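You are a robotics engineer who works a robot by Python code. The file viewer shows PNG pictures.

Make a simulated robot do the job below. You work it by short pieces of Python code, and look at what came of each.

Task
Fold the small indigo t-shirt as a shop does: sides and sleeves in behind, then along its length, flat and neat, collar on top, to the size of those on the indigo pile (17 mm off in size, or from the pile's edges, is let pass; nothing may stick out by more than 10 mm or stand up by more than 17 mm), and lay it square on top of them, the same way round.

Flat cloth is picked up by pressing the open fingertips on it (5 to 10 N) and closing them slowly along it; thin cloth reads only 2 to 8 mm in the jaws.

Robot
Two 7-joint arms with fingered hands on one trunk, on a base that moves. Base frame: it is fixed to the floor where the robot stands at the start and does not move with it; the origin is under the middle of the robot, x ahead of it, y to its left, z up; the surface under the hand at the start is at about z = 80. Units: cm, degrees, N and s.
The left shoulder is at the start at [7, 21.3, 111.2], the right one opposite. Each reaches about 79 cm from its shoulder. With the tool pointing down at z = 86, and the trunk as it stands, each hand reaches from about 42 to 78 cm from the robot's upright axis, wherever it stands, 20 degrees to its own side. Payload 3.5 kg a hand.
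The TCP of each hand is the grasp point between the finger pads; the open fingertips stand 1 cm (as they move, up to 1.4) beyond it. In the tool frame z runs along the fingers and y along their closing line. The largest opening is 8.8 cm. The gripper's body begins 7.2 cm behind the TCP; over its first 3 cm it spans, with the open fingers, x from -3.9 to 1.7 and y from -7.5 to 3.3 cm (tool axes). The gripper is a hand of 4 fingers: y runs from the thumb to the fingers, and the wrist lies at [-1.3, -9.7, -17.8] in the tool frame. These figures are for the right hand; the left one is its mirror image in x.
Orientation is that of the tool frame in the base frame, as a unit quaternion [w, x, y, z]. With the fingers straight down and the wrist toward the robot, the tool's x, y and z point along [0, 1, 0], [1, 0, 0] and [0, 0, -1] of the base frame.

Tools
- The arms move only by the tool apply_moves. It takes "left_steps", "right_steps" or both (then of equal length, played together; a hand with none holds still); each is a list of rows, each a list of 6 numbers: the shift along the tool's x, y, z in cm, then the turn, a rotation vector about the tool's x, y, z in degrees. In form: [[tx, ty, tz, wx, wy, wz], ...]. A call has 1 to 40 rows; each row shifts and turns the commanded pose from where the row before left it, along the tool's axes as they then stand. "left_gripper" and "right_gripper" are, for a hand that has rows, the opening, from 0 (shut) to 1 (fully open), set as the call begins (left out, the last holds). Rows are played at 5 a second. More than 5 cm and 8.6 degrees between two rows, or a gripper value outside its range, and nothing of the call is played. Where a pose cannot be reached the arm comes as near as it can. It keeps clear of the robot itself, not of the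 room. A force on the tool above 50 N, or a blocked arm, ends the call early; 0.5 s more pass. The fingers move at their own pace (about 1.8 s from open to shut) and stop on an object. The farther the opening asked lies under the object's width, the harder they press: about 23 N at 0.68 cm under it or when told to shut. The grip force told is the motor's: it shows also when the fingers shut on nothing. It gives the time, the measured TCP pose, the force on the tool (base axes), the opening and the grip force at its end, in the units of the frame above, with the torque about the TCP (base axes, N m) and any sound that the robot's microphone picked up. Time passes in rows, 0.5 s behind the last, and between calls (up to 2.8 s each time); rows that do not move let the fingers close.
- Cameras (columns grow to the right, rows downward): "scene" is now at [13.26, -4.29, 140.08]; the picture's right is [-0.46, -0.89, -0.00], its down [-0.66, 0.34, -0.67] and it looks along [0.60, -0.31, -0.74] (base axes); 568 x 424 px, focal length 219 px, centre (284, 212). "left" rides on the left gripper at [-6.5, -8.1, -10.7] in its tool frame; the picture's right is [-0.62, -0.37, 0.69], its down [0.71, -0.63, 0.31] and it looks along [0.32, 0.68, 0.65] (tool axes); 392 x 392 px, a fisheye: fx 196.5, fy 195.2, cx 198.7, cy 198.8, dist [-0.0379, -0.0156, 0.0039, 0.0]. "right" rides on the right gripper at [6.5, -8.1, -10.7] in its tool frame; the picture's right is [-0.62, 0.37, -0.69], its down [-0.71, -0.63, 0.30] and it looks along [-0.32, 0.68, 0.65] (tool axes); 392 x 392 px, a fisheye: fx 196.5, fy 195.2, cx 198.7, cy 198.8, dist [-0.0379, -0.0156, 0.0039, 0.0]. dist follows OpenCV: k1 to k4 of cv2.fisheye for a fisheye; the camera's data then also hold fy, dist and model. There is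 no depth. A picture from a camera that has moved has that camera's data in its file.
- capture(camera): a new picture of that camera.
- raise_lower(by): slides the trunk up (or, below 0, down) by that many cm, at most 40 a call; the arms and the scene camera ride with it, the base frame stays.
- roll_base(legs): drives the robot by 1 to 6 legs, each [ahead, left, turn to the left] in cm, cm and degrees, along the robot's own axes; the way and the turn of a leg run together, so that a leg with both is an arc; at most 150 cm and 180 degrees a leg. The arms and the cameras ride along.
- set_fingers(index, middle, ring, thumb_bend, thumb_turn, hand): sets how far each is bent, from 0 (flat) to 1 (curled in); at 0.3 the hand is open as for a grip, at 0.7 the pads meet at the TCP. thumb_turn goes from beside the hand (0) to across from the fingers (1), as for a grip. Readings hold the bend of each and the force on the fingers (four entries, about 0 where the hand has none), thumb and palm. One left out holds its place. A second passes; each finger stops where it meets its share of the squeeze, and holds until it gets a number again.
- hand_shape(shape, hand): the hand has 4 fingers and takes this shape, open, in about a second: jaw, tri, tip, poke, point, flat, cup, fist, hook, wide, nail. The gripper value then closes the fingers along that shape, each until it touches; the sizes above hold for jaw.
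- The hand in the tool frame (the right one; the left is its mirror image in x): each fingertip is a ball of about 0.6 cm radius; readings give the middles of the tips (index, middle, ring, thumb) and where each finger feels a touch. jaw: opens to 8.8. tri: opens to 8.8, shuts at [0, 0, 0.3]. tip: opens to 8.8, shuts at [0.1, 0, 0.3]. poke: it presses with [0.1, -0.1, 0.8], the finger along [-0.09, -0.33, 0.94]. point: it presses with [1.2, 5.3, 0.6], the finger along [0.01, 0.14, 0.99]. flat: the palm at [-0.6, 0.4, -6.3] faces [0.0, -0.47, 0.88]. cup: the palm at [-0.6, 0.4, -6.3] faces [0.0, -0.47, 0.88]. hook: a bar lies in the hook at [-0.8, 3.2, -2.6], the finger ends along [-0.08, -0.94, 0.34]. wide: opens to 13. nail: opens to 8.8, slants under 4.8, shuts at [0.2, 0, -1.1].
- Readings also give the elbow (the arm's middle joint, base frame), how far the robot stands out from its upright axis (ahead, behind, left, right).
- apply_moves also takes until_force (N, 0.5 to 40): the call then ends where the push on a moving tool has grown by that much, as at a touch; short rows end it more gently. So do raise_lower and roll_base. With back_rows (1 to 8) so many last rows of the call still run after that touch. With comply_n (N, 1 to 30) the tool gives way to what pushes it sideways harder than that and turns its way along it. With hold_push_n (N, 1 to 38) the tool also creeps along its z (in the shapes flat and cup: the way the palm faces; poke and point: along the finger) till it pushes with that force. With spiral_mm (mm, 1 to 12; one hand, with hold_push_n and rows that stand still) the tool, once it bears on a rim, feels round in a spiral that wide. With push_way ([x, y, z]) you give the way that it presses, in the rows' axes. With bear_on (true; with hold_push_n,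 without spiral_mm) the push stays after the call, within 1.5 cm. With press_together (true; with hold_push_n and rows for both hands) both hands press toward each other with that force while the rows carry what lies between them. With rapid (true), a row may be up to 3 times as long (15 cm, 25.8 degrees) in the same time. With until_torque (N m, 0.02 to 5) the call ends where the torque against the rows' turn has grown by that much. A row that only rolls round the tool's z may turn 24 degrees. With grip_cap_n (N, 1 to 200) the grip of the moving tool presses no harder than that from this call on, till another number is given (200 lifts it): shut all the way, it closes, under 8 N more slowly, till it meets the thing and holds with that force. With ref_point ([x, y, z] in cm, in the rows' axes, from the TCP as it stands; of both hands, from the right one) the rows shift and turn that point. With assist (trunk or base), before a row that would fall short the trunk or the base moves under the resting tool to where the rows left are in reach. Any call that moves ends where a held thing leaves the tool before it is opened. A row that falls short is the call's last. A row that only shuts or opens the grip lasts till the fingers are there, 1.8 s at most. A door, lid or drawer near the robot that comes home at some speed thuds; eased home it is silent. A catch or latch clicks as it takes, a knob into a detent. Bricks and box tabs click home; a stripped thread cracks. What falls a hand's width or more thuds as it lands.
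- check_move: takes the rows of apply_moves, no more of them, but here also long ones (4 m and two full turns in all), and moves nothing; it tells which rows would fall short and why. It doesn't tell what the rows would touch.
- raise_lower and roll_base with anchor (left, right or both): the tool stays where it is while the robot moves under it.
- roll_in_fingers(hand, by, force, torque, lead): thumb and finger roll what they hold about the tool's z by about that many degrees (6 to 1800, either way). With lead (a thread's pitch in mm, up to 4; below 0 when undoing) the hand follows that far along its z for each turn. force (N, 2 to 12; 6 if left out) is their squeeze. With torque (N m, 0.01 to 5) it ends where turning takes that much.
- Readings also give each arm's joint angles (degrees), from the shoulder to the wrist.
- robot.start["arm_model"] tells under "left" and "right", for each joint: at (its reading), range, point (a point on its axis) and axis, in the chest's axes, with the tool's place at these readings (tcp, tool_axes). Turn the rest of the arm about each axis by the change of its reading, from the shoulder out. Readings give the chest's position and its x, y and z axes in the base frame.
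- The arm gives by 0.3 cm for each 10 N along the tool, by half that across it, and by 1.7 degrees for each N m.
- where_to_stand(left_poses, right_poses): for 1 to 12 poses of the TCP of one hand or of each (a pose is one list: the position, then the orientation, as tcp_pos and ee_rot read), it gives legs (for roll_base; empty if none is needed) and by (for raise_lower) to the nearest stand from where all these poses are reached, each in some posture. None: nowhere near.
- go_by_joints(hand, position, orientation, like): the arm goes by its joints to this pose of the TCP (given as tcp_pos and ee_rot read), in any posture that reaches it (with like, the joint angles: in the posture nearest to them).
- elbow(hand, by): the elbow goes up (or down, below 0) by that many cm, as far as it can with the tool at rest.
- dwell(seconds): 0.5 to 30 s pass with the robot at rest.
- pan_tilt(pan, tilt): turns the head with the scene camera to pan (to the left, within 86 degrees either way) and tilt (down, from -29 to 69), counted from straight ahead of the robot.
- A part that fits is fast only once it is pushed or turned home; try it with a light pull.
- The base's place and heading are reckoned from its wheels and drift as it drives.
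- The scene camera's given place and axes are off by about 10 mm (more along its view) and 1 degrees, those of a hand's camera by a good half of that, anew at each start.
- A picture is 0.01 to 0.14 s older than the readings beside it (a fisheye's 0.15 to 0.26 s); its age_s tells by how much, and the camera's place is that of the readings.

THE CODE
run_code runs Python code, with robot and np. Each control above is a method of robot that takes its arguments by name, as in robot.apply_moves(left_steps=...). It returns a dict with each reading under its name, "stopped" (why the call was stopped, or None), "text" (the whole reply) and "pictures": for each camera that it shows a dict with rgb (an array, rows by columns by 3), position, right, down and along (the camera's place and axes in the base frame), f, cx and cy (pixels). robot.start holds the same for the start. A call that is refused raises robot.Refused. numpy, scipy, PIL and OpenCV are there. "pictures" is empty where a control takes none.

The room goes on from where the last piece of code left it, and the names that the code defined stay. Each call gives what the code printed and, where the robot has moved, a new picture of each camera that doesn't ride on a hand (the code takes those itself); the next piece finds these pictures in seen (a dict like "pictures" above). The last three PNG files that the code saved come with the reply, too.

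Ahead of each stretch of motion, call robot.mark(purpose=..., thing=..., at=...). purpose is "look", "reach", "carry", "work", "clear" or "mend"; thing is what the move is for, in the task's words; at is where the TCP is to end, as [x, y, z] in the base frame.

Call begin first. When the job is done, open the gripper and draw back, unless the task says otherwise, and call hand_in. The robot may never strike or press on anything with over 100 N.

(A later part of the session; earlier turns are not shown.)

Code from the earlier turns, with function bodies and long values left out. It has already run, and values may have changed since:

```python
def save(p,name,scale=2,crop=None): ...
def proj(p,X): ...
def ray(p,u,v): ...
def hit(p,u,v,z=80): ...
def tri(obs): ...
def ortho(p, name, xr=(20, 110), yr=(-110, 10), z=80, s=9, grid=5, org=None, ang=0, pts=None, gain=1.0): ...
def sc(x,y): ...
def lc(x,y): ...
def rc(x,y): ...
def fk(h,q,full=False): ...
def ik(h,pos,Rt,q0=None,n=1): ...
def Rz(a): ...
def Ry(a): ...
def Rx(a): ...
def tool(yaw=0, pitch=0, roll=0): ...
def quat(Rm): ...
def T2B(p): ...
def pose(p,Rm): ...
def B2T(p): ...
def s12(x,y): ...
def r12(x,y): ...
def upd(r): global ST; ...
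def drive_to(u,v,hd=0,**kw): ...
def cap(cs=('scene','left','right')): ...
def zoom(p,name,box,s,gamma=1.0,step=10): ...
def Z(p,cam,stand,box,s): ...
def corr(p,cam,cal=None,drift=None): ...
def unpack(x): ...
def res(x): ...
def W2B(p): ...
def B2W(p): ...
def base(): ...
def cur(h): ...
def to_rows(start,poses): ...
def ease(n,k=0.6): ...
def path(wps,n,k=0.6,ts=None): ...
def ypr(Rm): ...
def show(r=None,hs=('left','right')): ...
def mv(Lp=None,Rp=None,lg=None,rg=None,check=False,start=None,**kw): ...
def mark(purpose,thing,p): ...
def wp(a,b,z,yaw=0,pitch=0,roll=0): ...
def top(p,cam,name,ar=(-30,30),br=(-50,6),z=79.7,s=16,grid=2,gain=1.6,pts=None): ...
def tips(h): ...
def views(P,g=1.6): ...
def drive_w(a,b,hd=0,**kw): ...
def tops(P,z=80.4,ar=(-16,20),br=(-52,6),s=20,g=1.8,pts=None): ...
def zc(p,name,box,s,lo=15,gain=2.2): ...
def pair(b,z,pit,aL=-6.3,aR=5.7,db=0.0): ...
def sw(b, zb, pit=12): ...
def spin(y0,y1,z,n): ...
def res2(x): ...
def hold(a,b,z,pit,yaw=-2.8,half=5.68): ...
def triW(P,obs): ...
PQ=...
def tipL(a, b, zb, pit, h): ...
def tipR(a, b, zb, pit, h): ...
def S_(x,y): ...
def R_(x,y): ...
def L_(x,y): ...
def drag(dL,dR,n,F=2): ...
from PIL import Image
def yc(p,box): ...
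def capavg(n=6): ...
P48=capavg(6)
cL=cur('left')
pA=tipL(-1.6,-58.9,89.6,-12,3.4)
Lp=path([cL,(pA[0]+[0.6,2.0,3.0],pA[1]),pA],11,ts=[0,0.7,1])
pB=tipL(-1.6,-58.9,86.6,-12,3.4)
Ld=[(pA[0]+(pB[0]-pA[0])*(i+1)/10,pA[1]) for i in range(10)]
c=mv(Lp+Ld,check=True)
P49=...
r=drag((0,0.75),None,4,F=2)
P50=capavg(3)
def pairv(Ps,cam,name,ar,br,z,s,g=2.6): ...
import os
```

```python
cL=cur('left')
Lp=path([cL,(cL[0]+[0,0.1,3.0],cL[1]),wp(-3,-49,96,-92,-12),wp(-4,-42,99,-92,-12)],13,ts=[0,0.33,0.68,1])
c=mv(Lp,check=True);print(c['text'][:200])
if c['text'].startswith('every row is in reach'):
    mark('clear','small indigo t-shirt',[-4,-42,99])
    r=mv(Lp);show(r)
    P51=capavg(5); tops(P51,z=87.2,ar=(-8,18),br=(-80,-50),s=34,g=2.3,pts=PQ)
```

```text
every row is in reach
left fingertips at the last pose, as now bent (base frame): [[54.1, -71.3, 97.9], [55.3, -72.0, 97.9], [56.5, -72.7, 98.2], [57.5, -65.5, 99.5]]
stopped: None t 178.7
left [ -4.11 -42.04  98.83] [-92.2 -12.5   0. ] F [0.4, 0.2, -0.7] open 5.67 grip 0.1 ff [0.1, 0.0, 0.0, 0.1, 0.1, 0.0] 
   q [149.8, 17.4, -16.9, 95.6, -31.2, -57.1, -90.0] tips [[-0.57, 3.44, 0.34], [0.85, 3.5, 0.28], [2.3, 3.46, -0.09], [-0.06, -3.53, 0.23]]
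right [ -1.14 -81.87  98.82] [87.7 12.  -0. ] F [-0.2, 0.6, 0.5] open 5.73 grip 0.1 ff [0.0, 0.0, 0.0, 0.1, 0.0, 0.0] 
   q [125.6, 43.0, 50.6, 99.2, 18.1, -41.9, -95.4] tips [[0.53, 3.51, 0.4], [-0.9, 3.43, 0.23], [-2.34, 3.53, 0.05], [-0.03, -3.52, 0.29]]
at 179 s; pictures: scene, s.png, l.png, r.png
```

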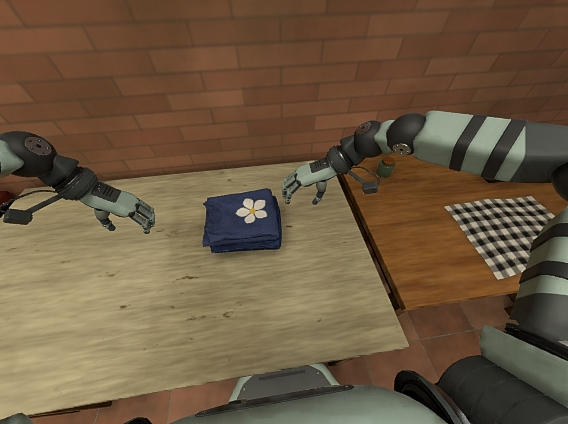

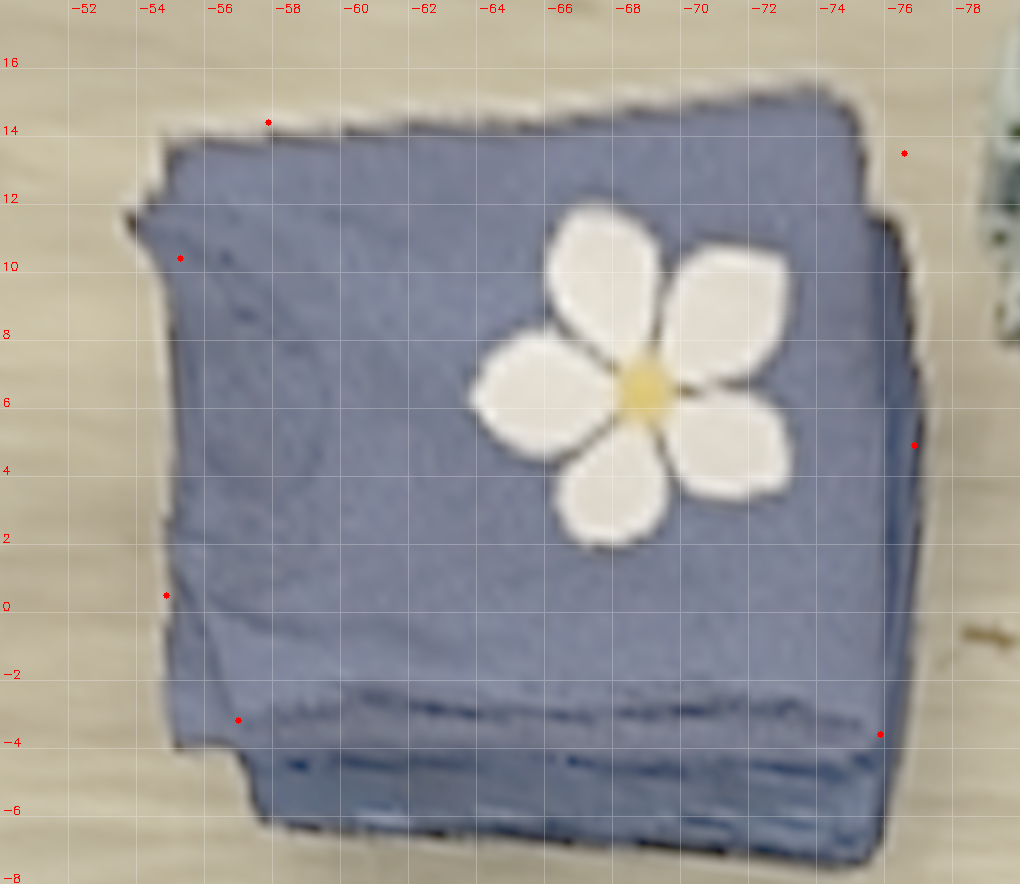

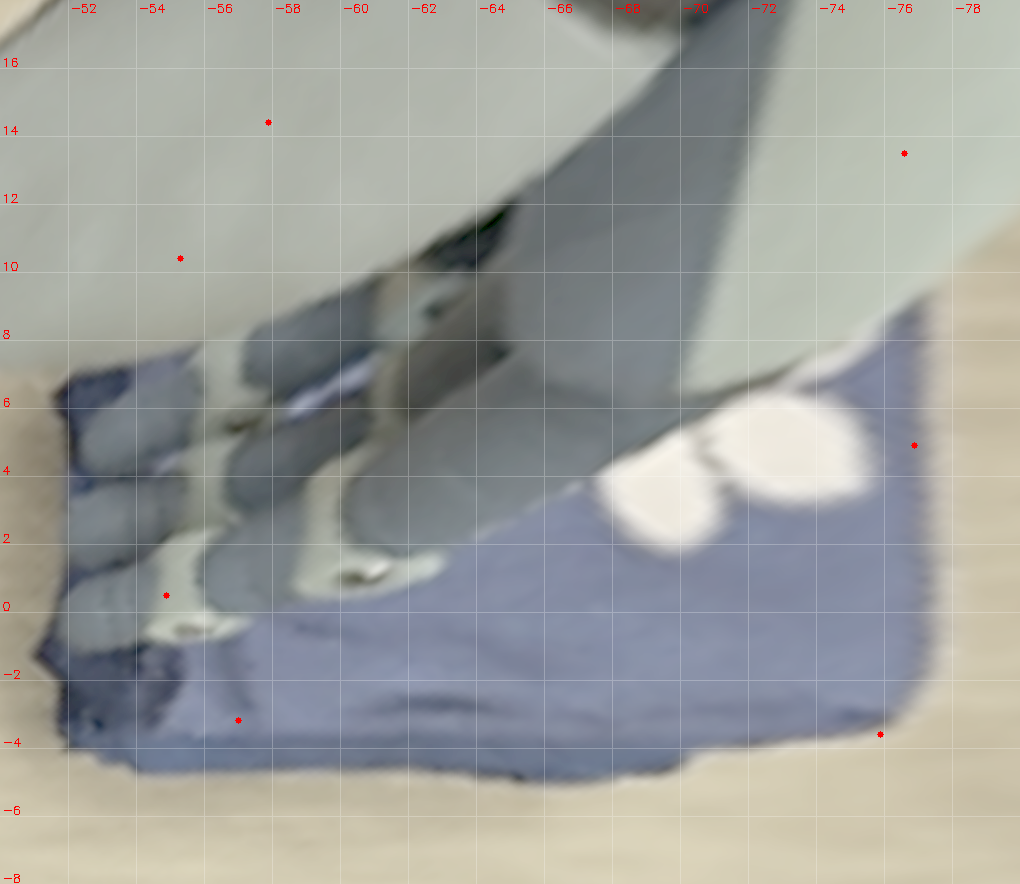

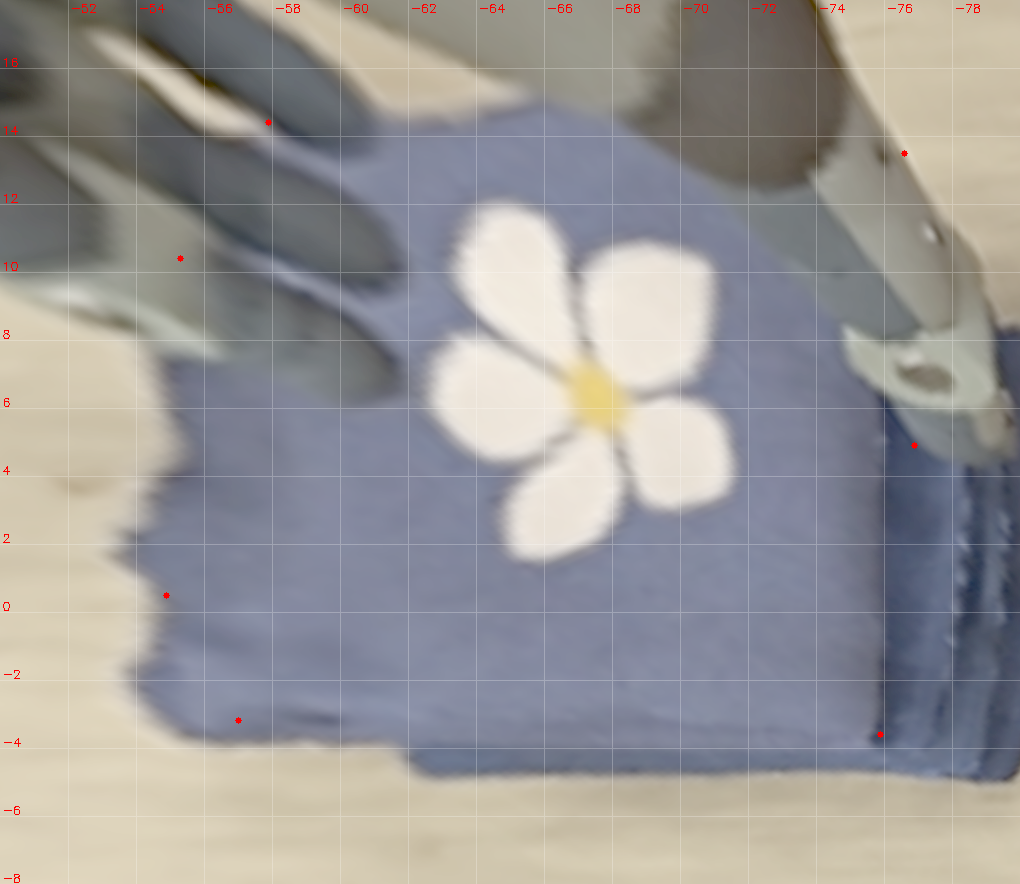

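```python
cL=cur('left');cR=cur('right')
Lp=path([cL,wp(-10,-39,103,-92,-12)],8)
Rp=path([cR,wp(-8,-91,104,88,12)],8)
c=mv(Lp,Rp,check=True);print(c['text'][:120])
if c['text'].startswith('every row is in reach'):
    mark('clear','small indigo t-shirt',[-8,-91,104])
    r=mv(Lp,Rp,lg=1.0,rg=1.0);show(r)
    P52=capavg(5)
    zc(P52['scene'],'s.png',(190,175,300,265),9,gain=2.0)
    zc(P52['left'],'l.png',(40,60,300,320),3.6,gain=1.9,lo=5)
    zc(P52['right'],'r.png',(90,80,350,340),3.6,gain=1.9,lo=5)
```

```text
every row is in reach
left fingertips at the last pose, as now bent (base frame): [[49.9, -66.2, 102.1], [51.1, -66.9, 1
stopped: None t 181.4
left [-10.06 -39.12 103.05] [-91.7 -12.    0.1] F [1.3, 0.4, 0.2] open 8.26 grip 0.0 ff [0.1, 0.0, 0.0, 0.0, 0.0, 0.0] 
   q [162.6, 16.8, -27.0, 104.4, -32.9, -62.0, -94.3] tips [[-0.49, 4.91, 0.25], [1.03, 5.0, 0.31], [2.29, 4.91, 0.11], [0.02, -4.98, 0.11]]
right [ -7.98 -91.08 103.93] [88.2 12.1  0.1] F [-0.2, 1.1, -0.6] open 8.76 grip 0.1 ff [0.1, 0.0, 0.1, 0.0, 0.1, 0.0] 
   q [147.1, 60.4, 41.5, 110.2, 31.3, -51.8, -102.5] tips [[0.55, 4.9, 0.09], [-0.94, 5.0, 0.25], [-2.34, 4.99, 0.01], [-0.02, -5.0, 0.14]]
at 181 s; pictures: scene, s.png, l.png, r.png
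```

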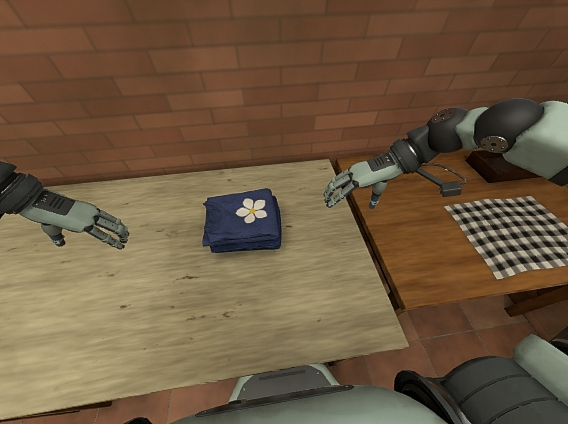

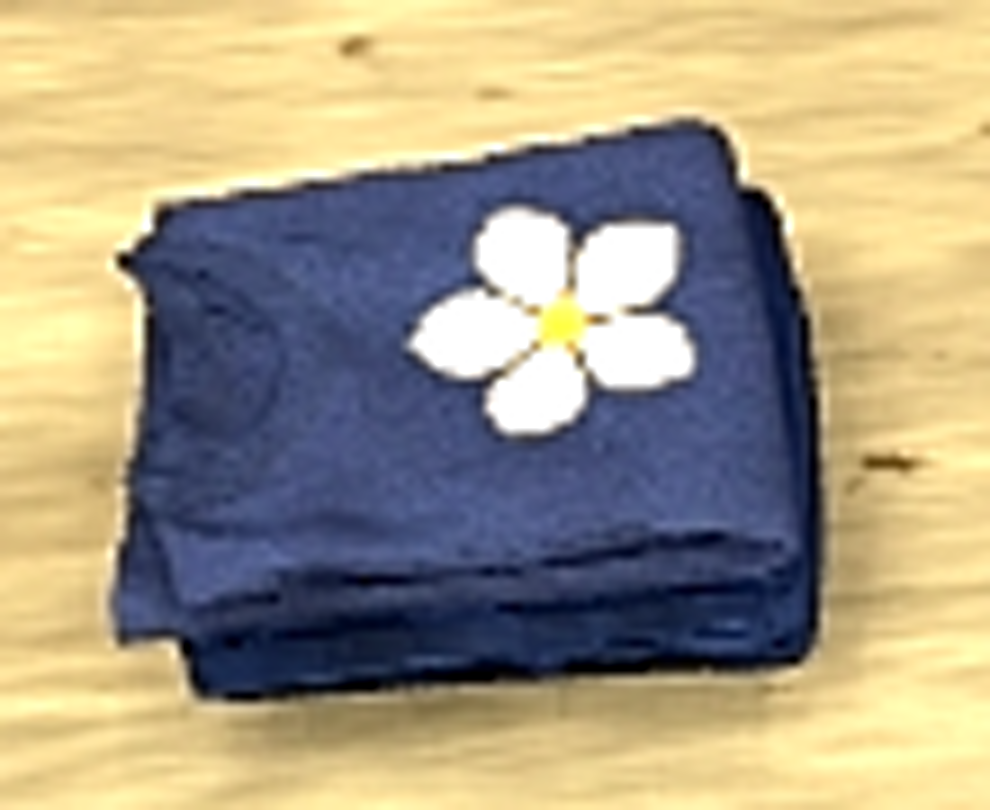

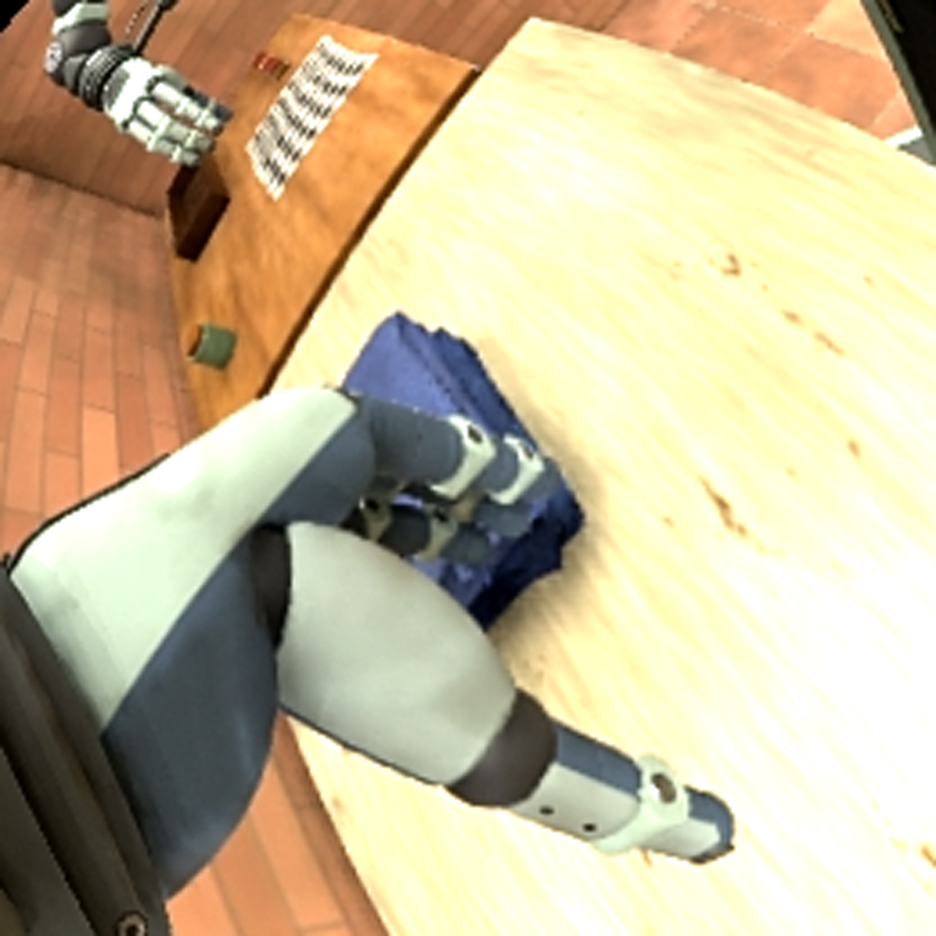

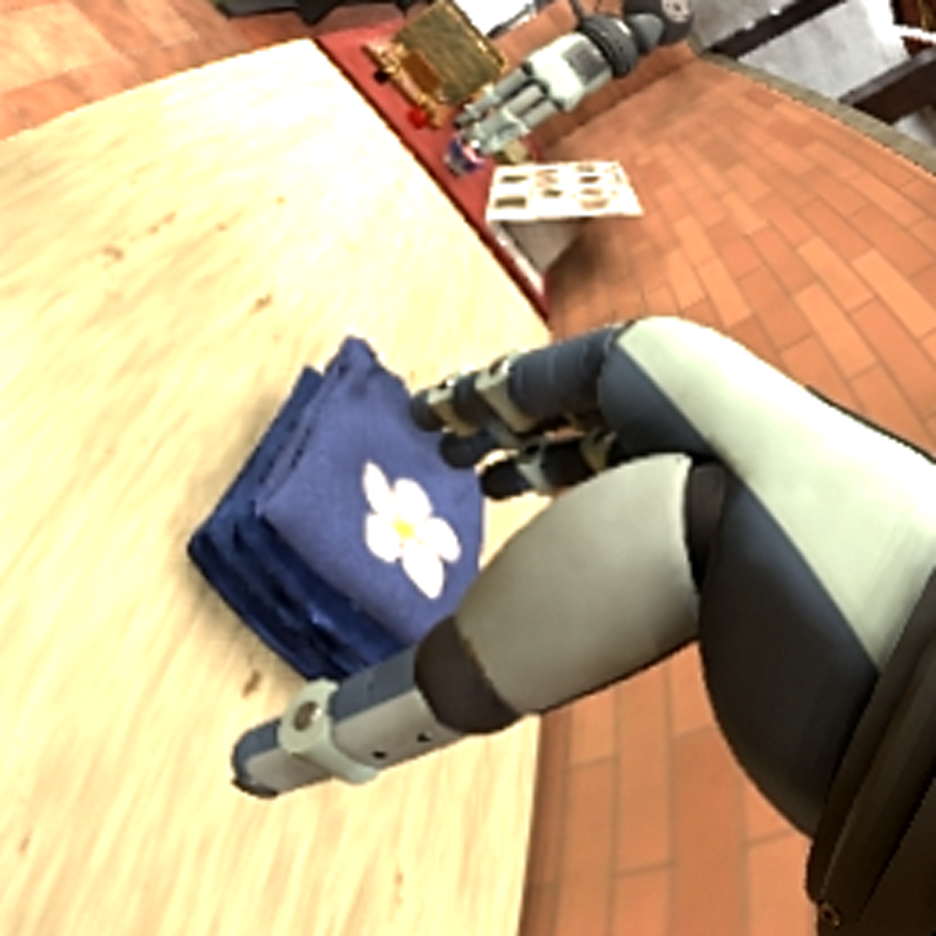

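Request:
hand_in()

```text
Handed in.
```

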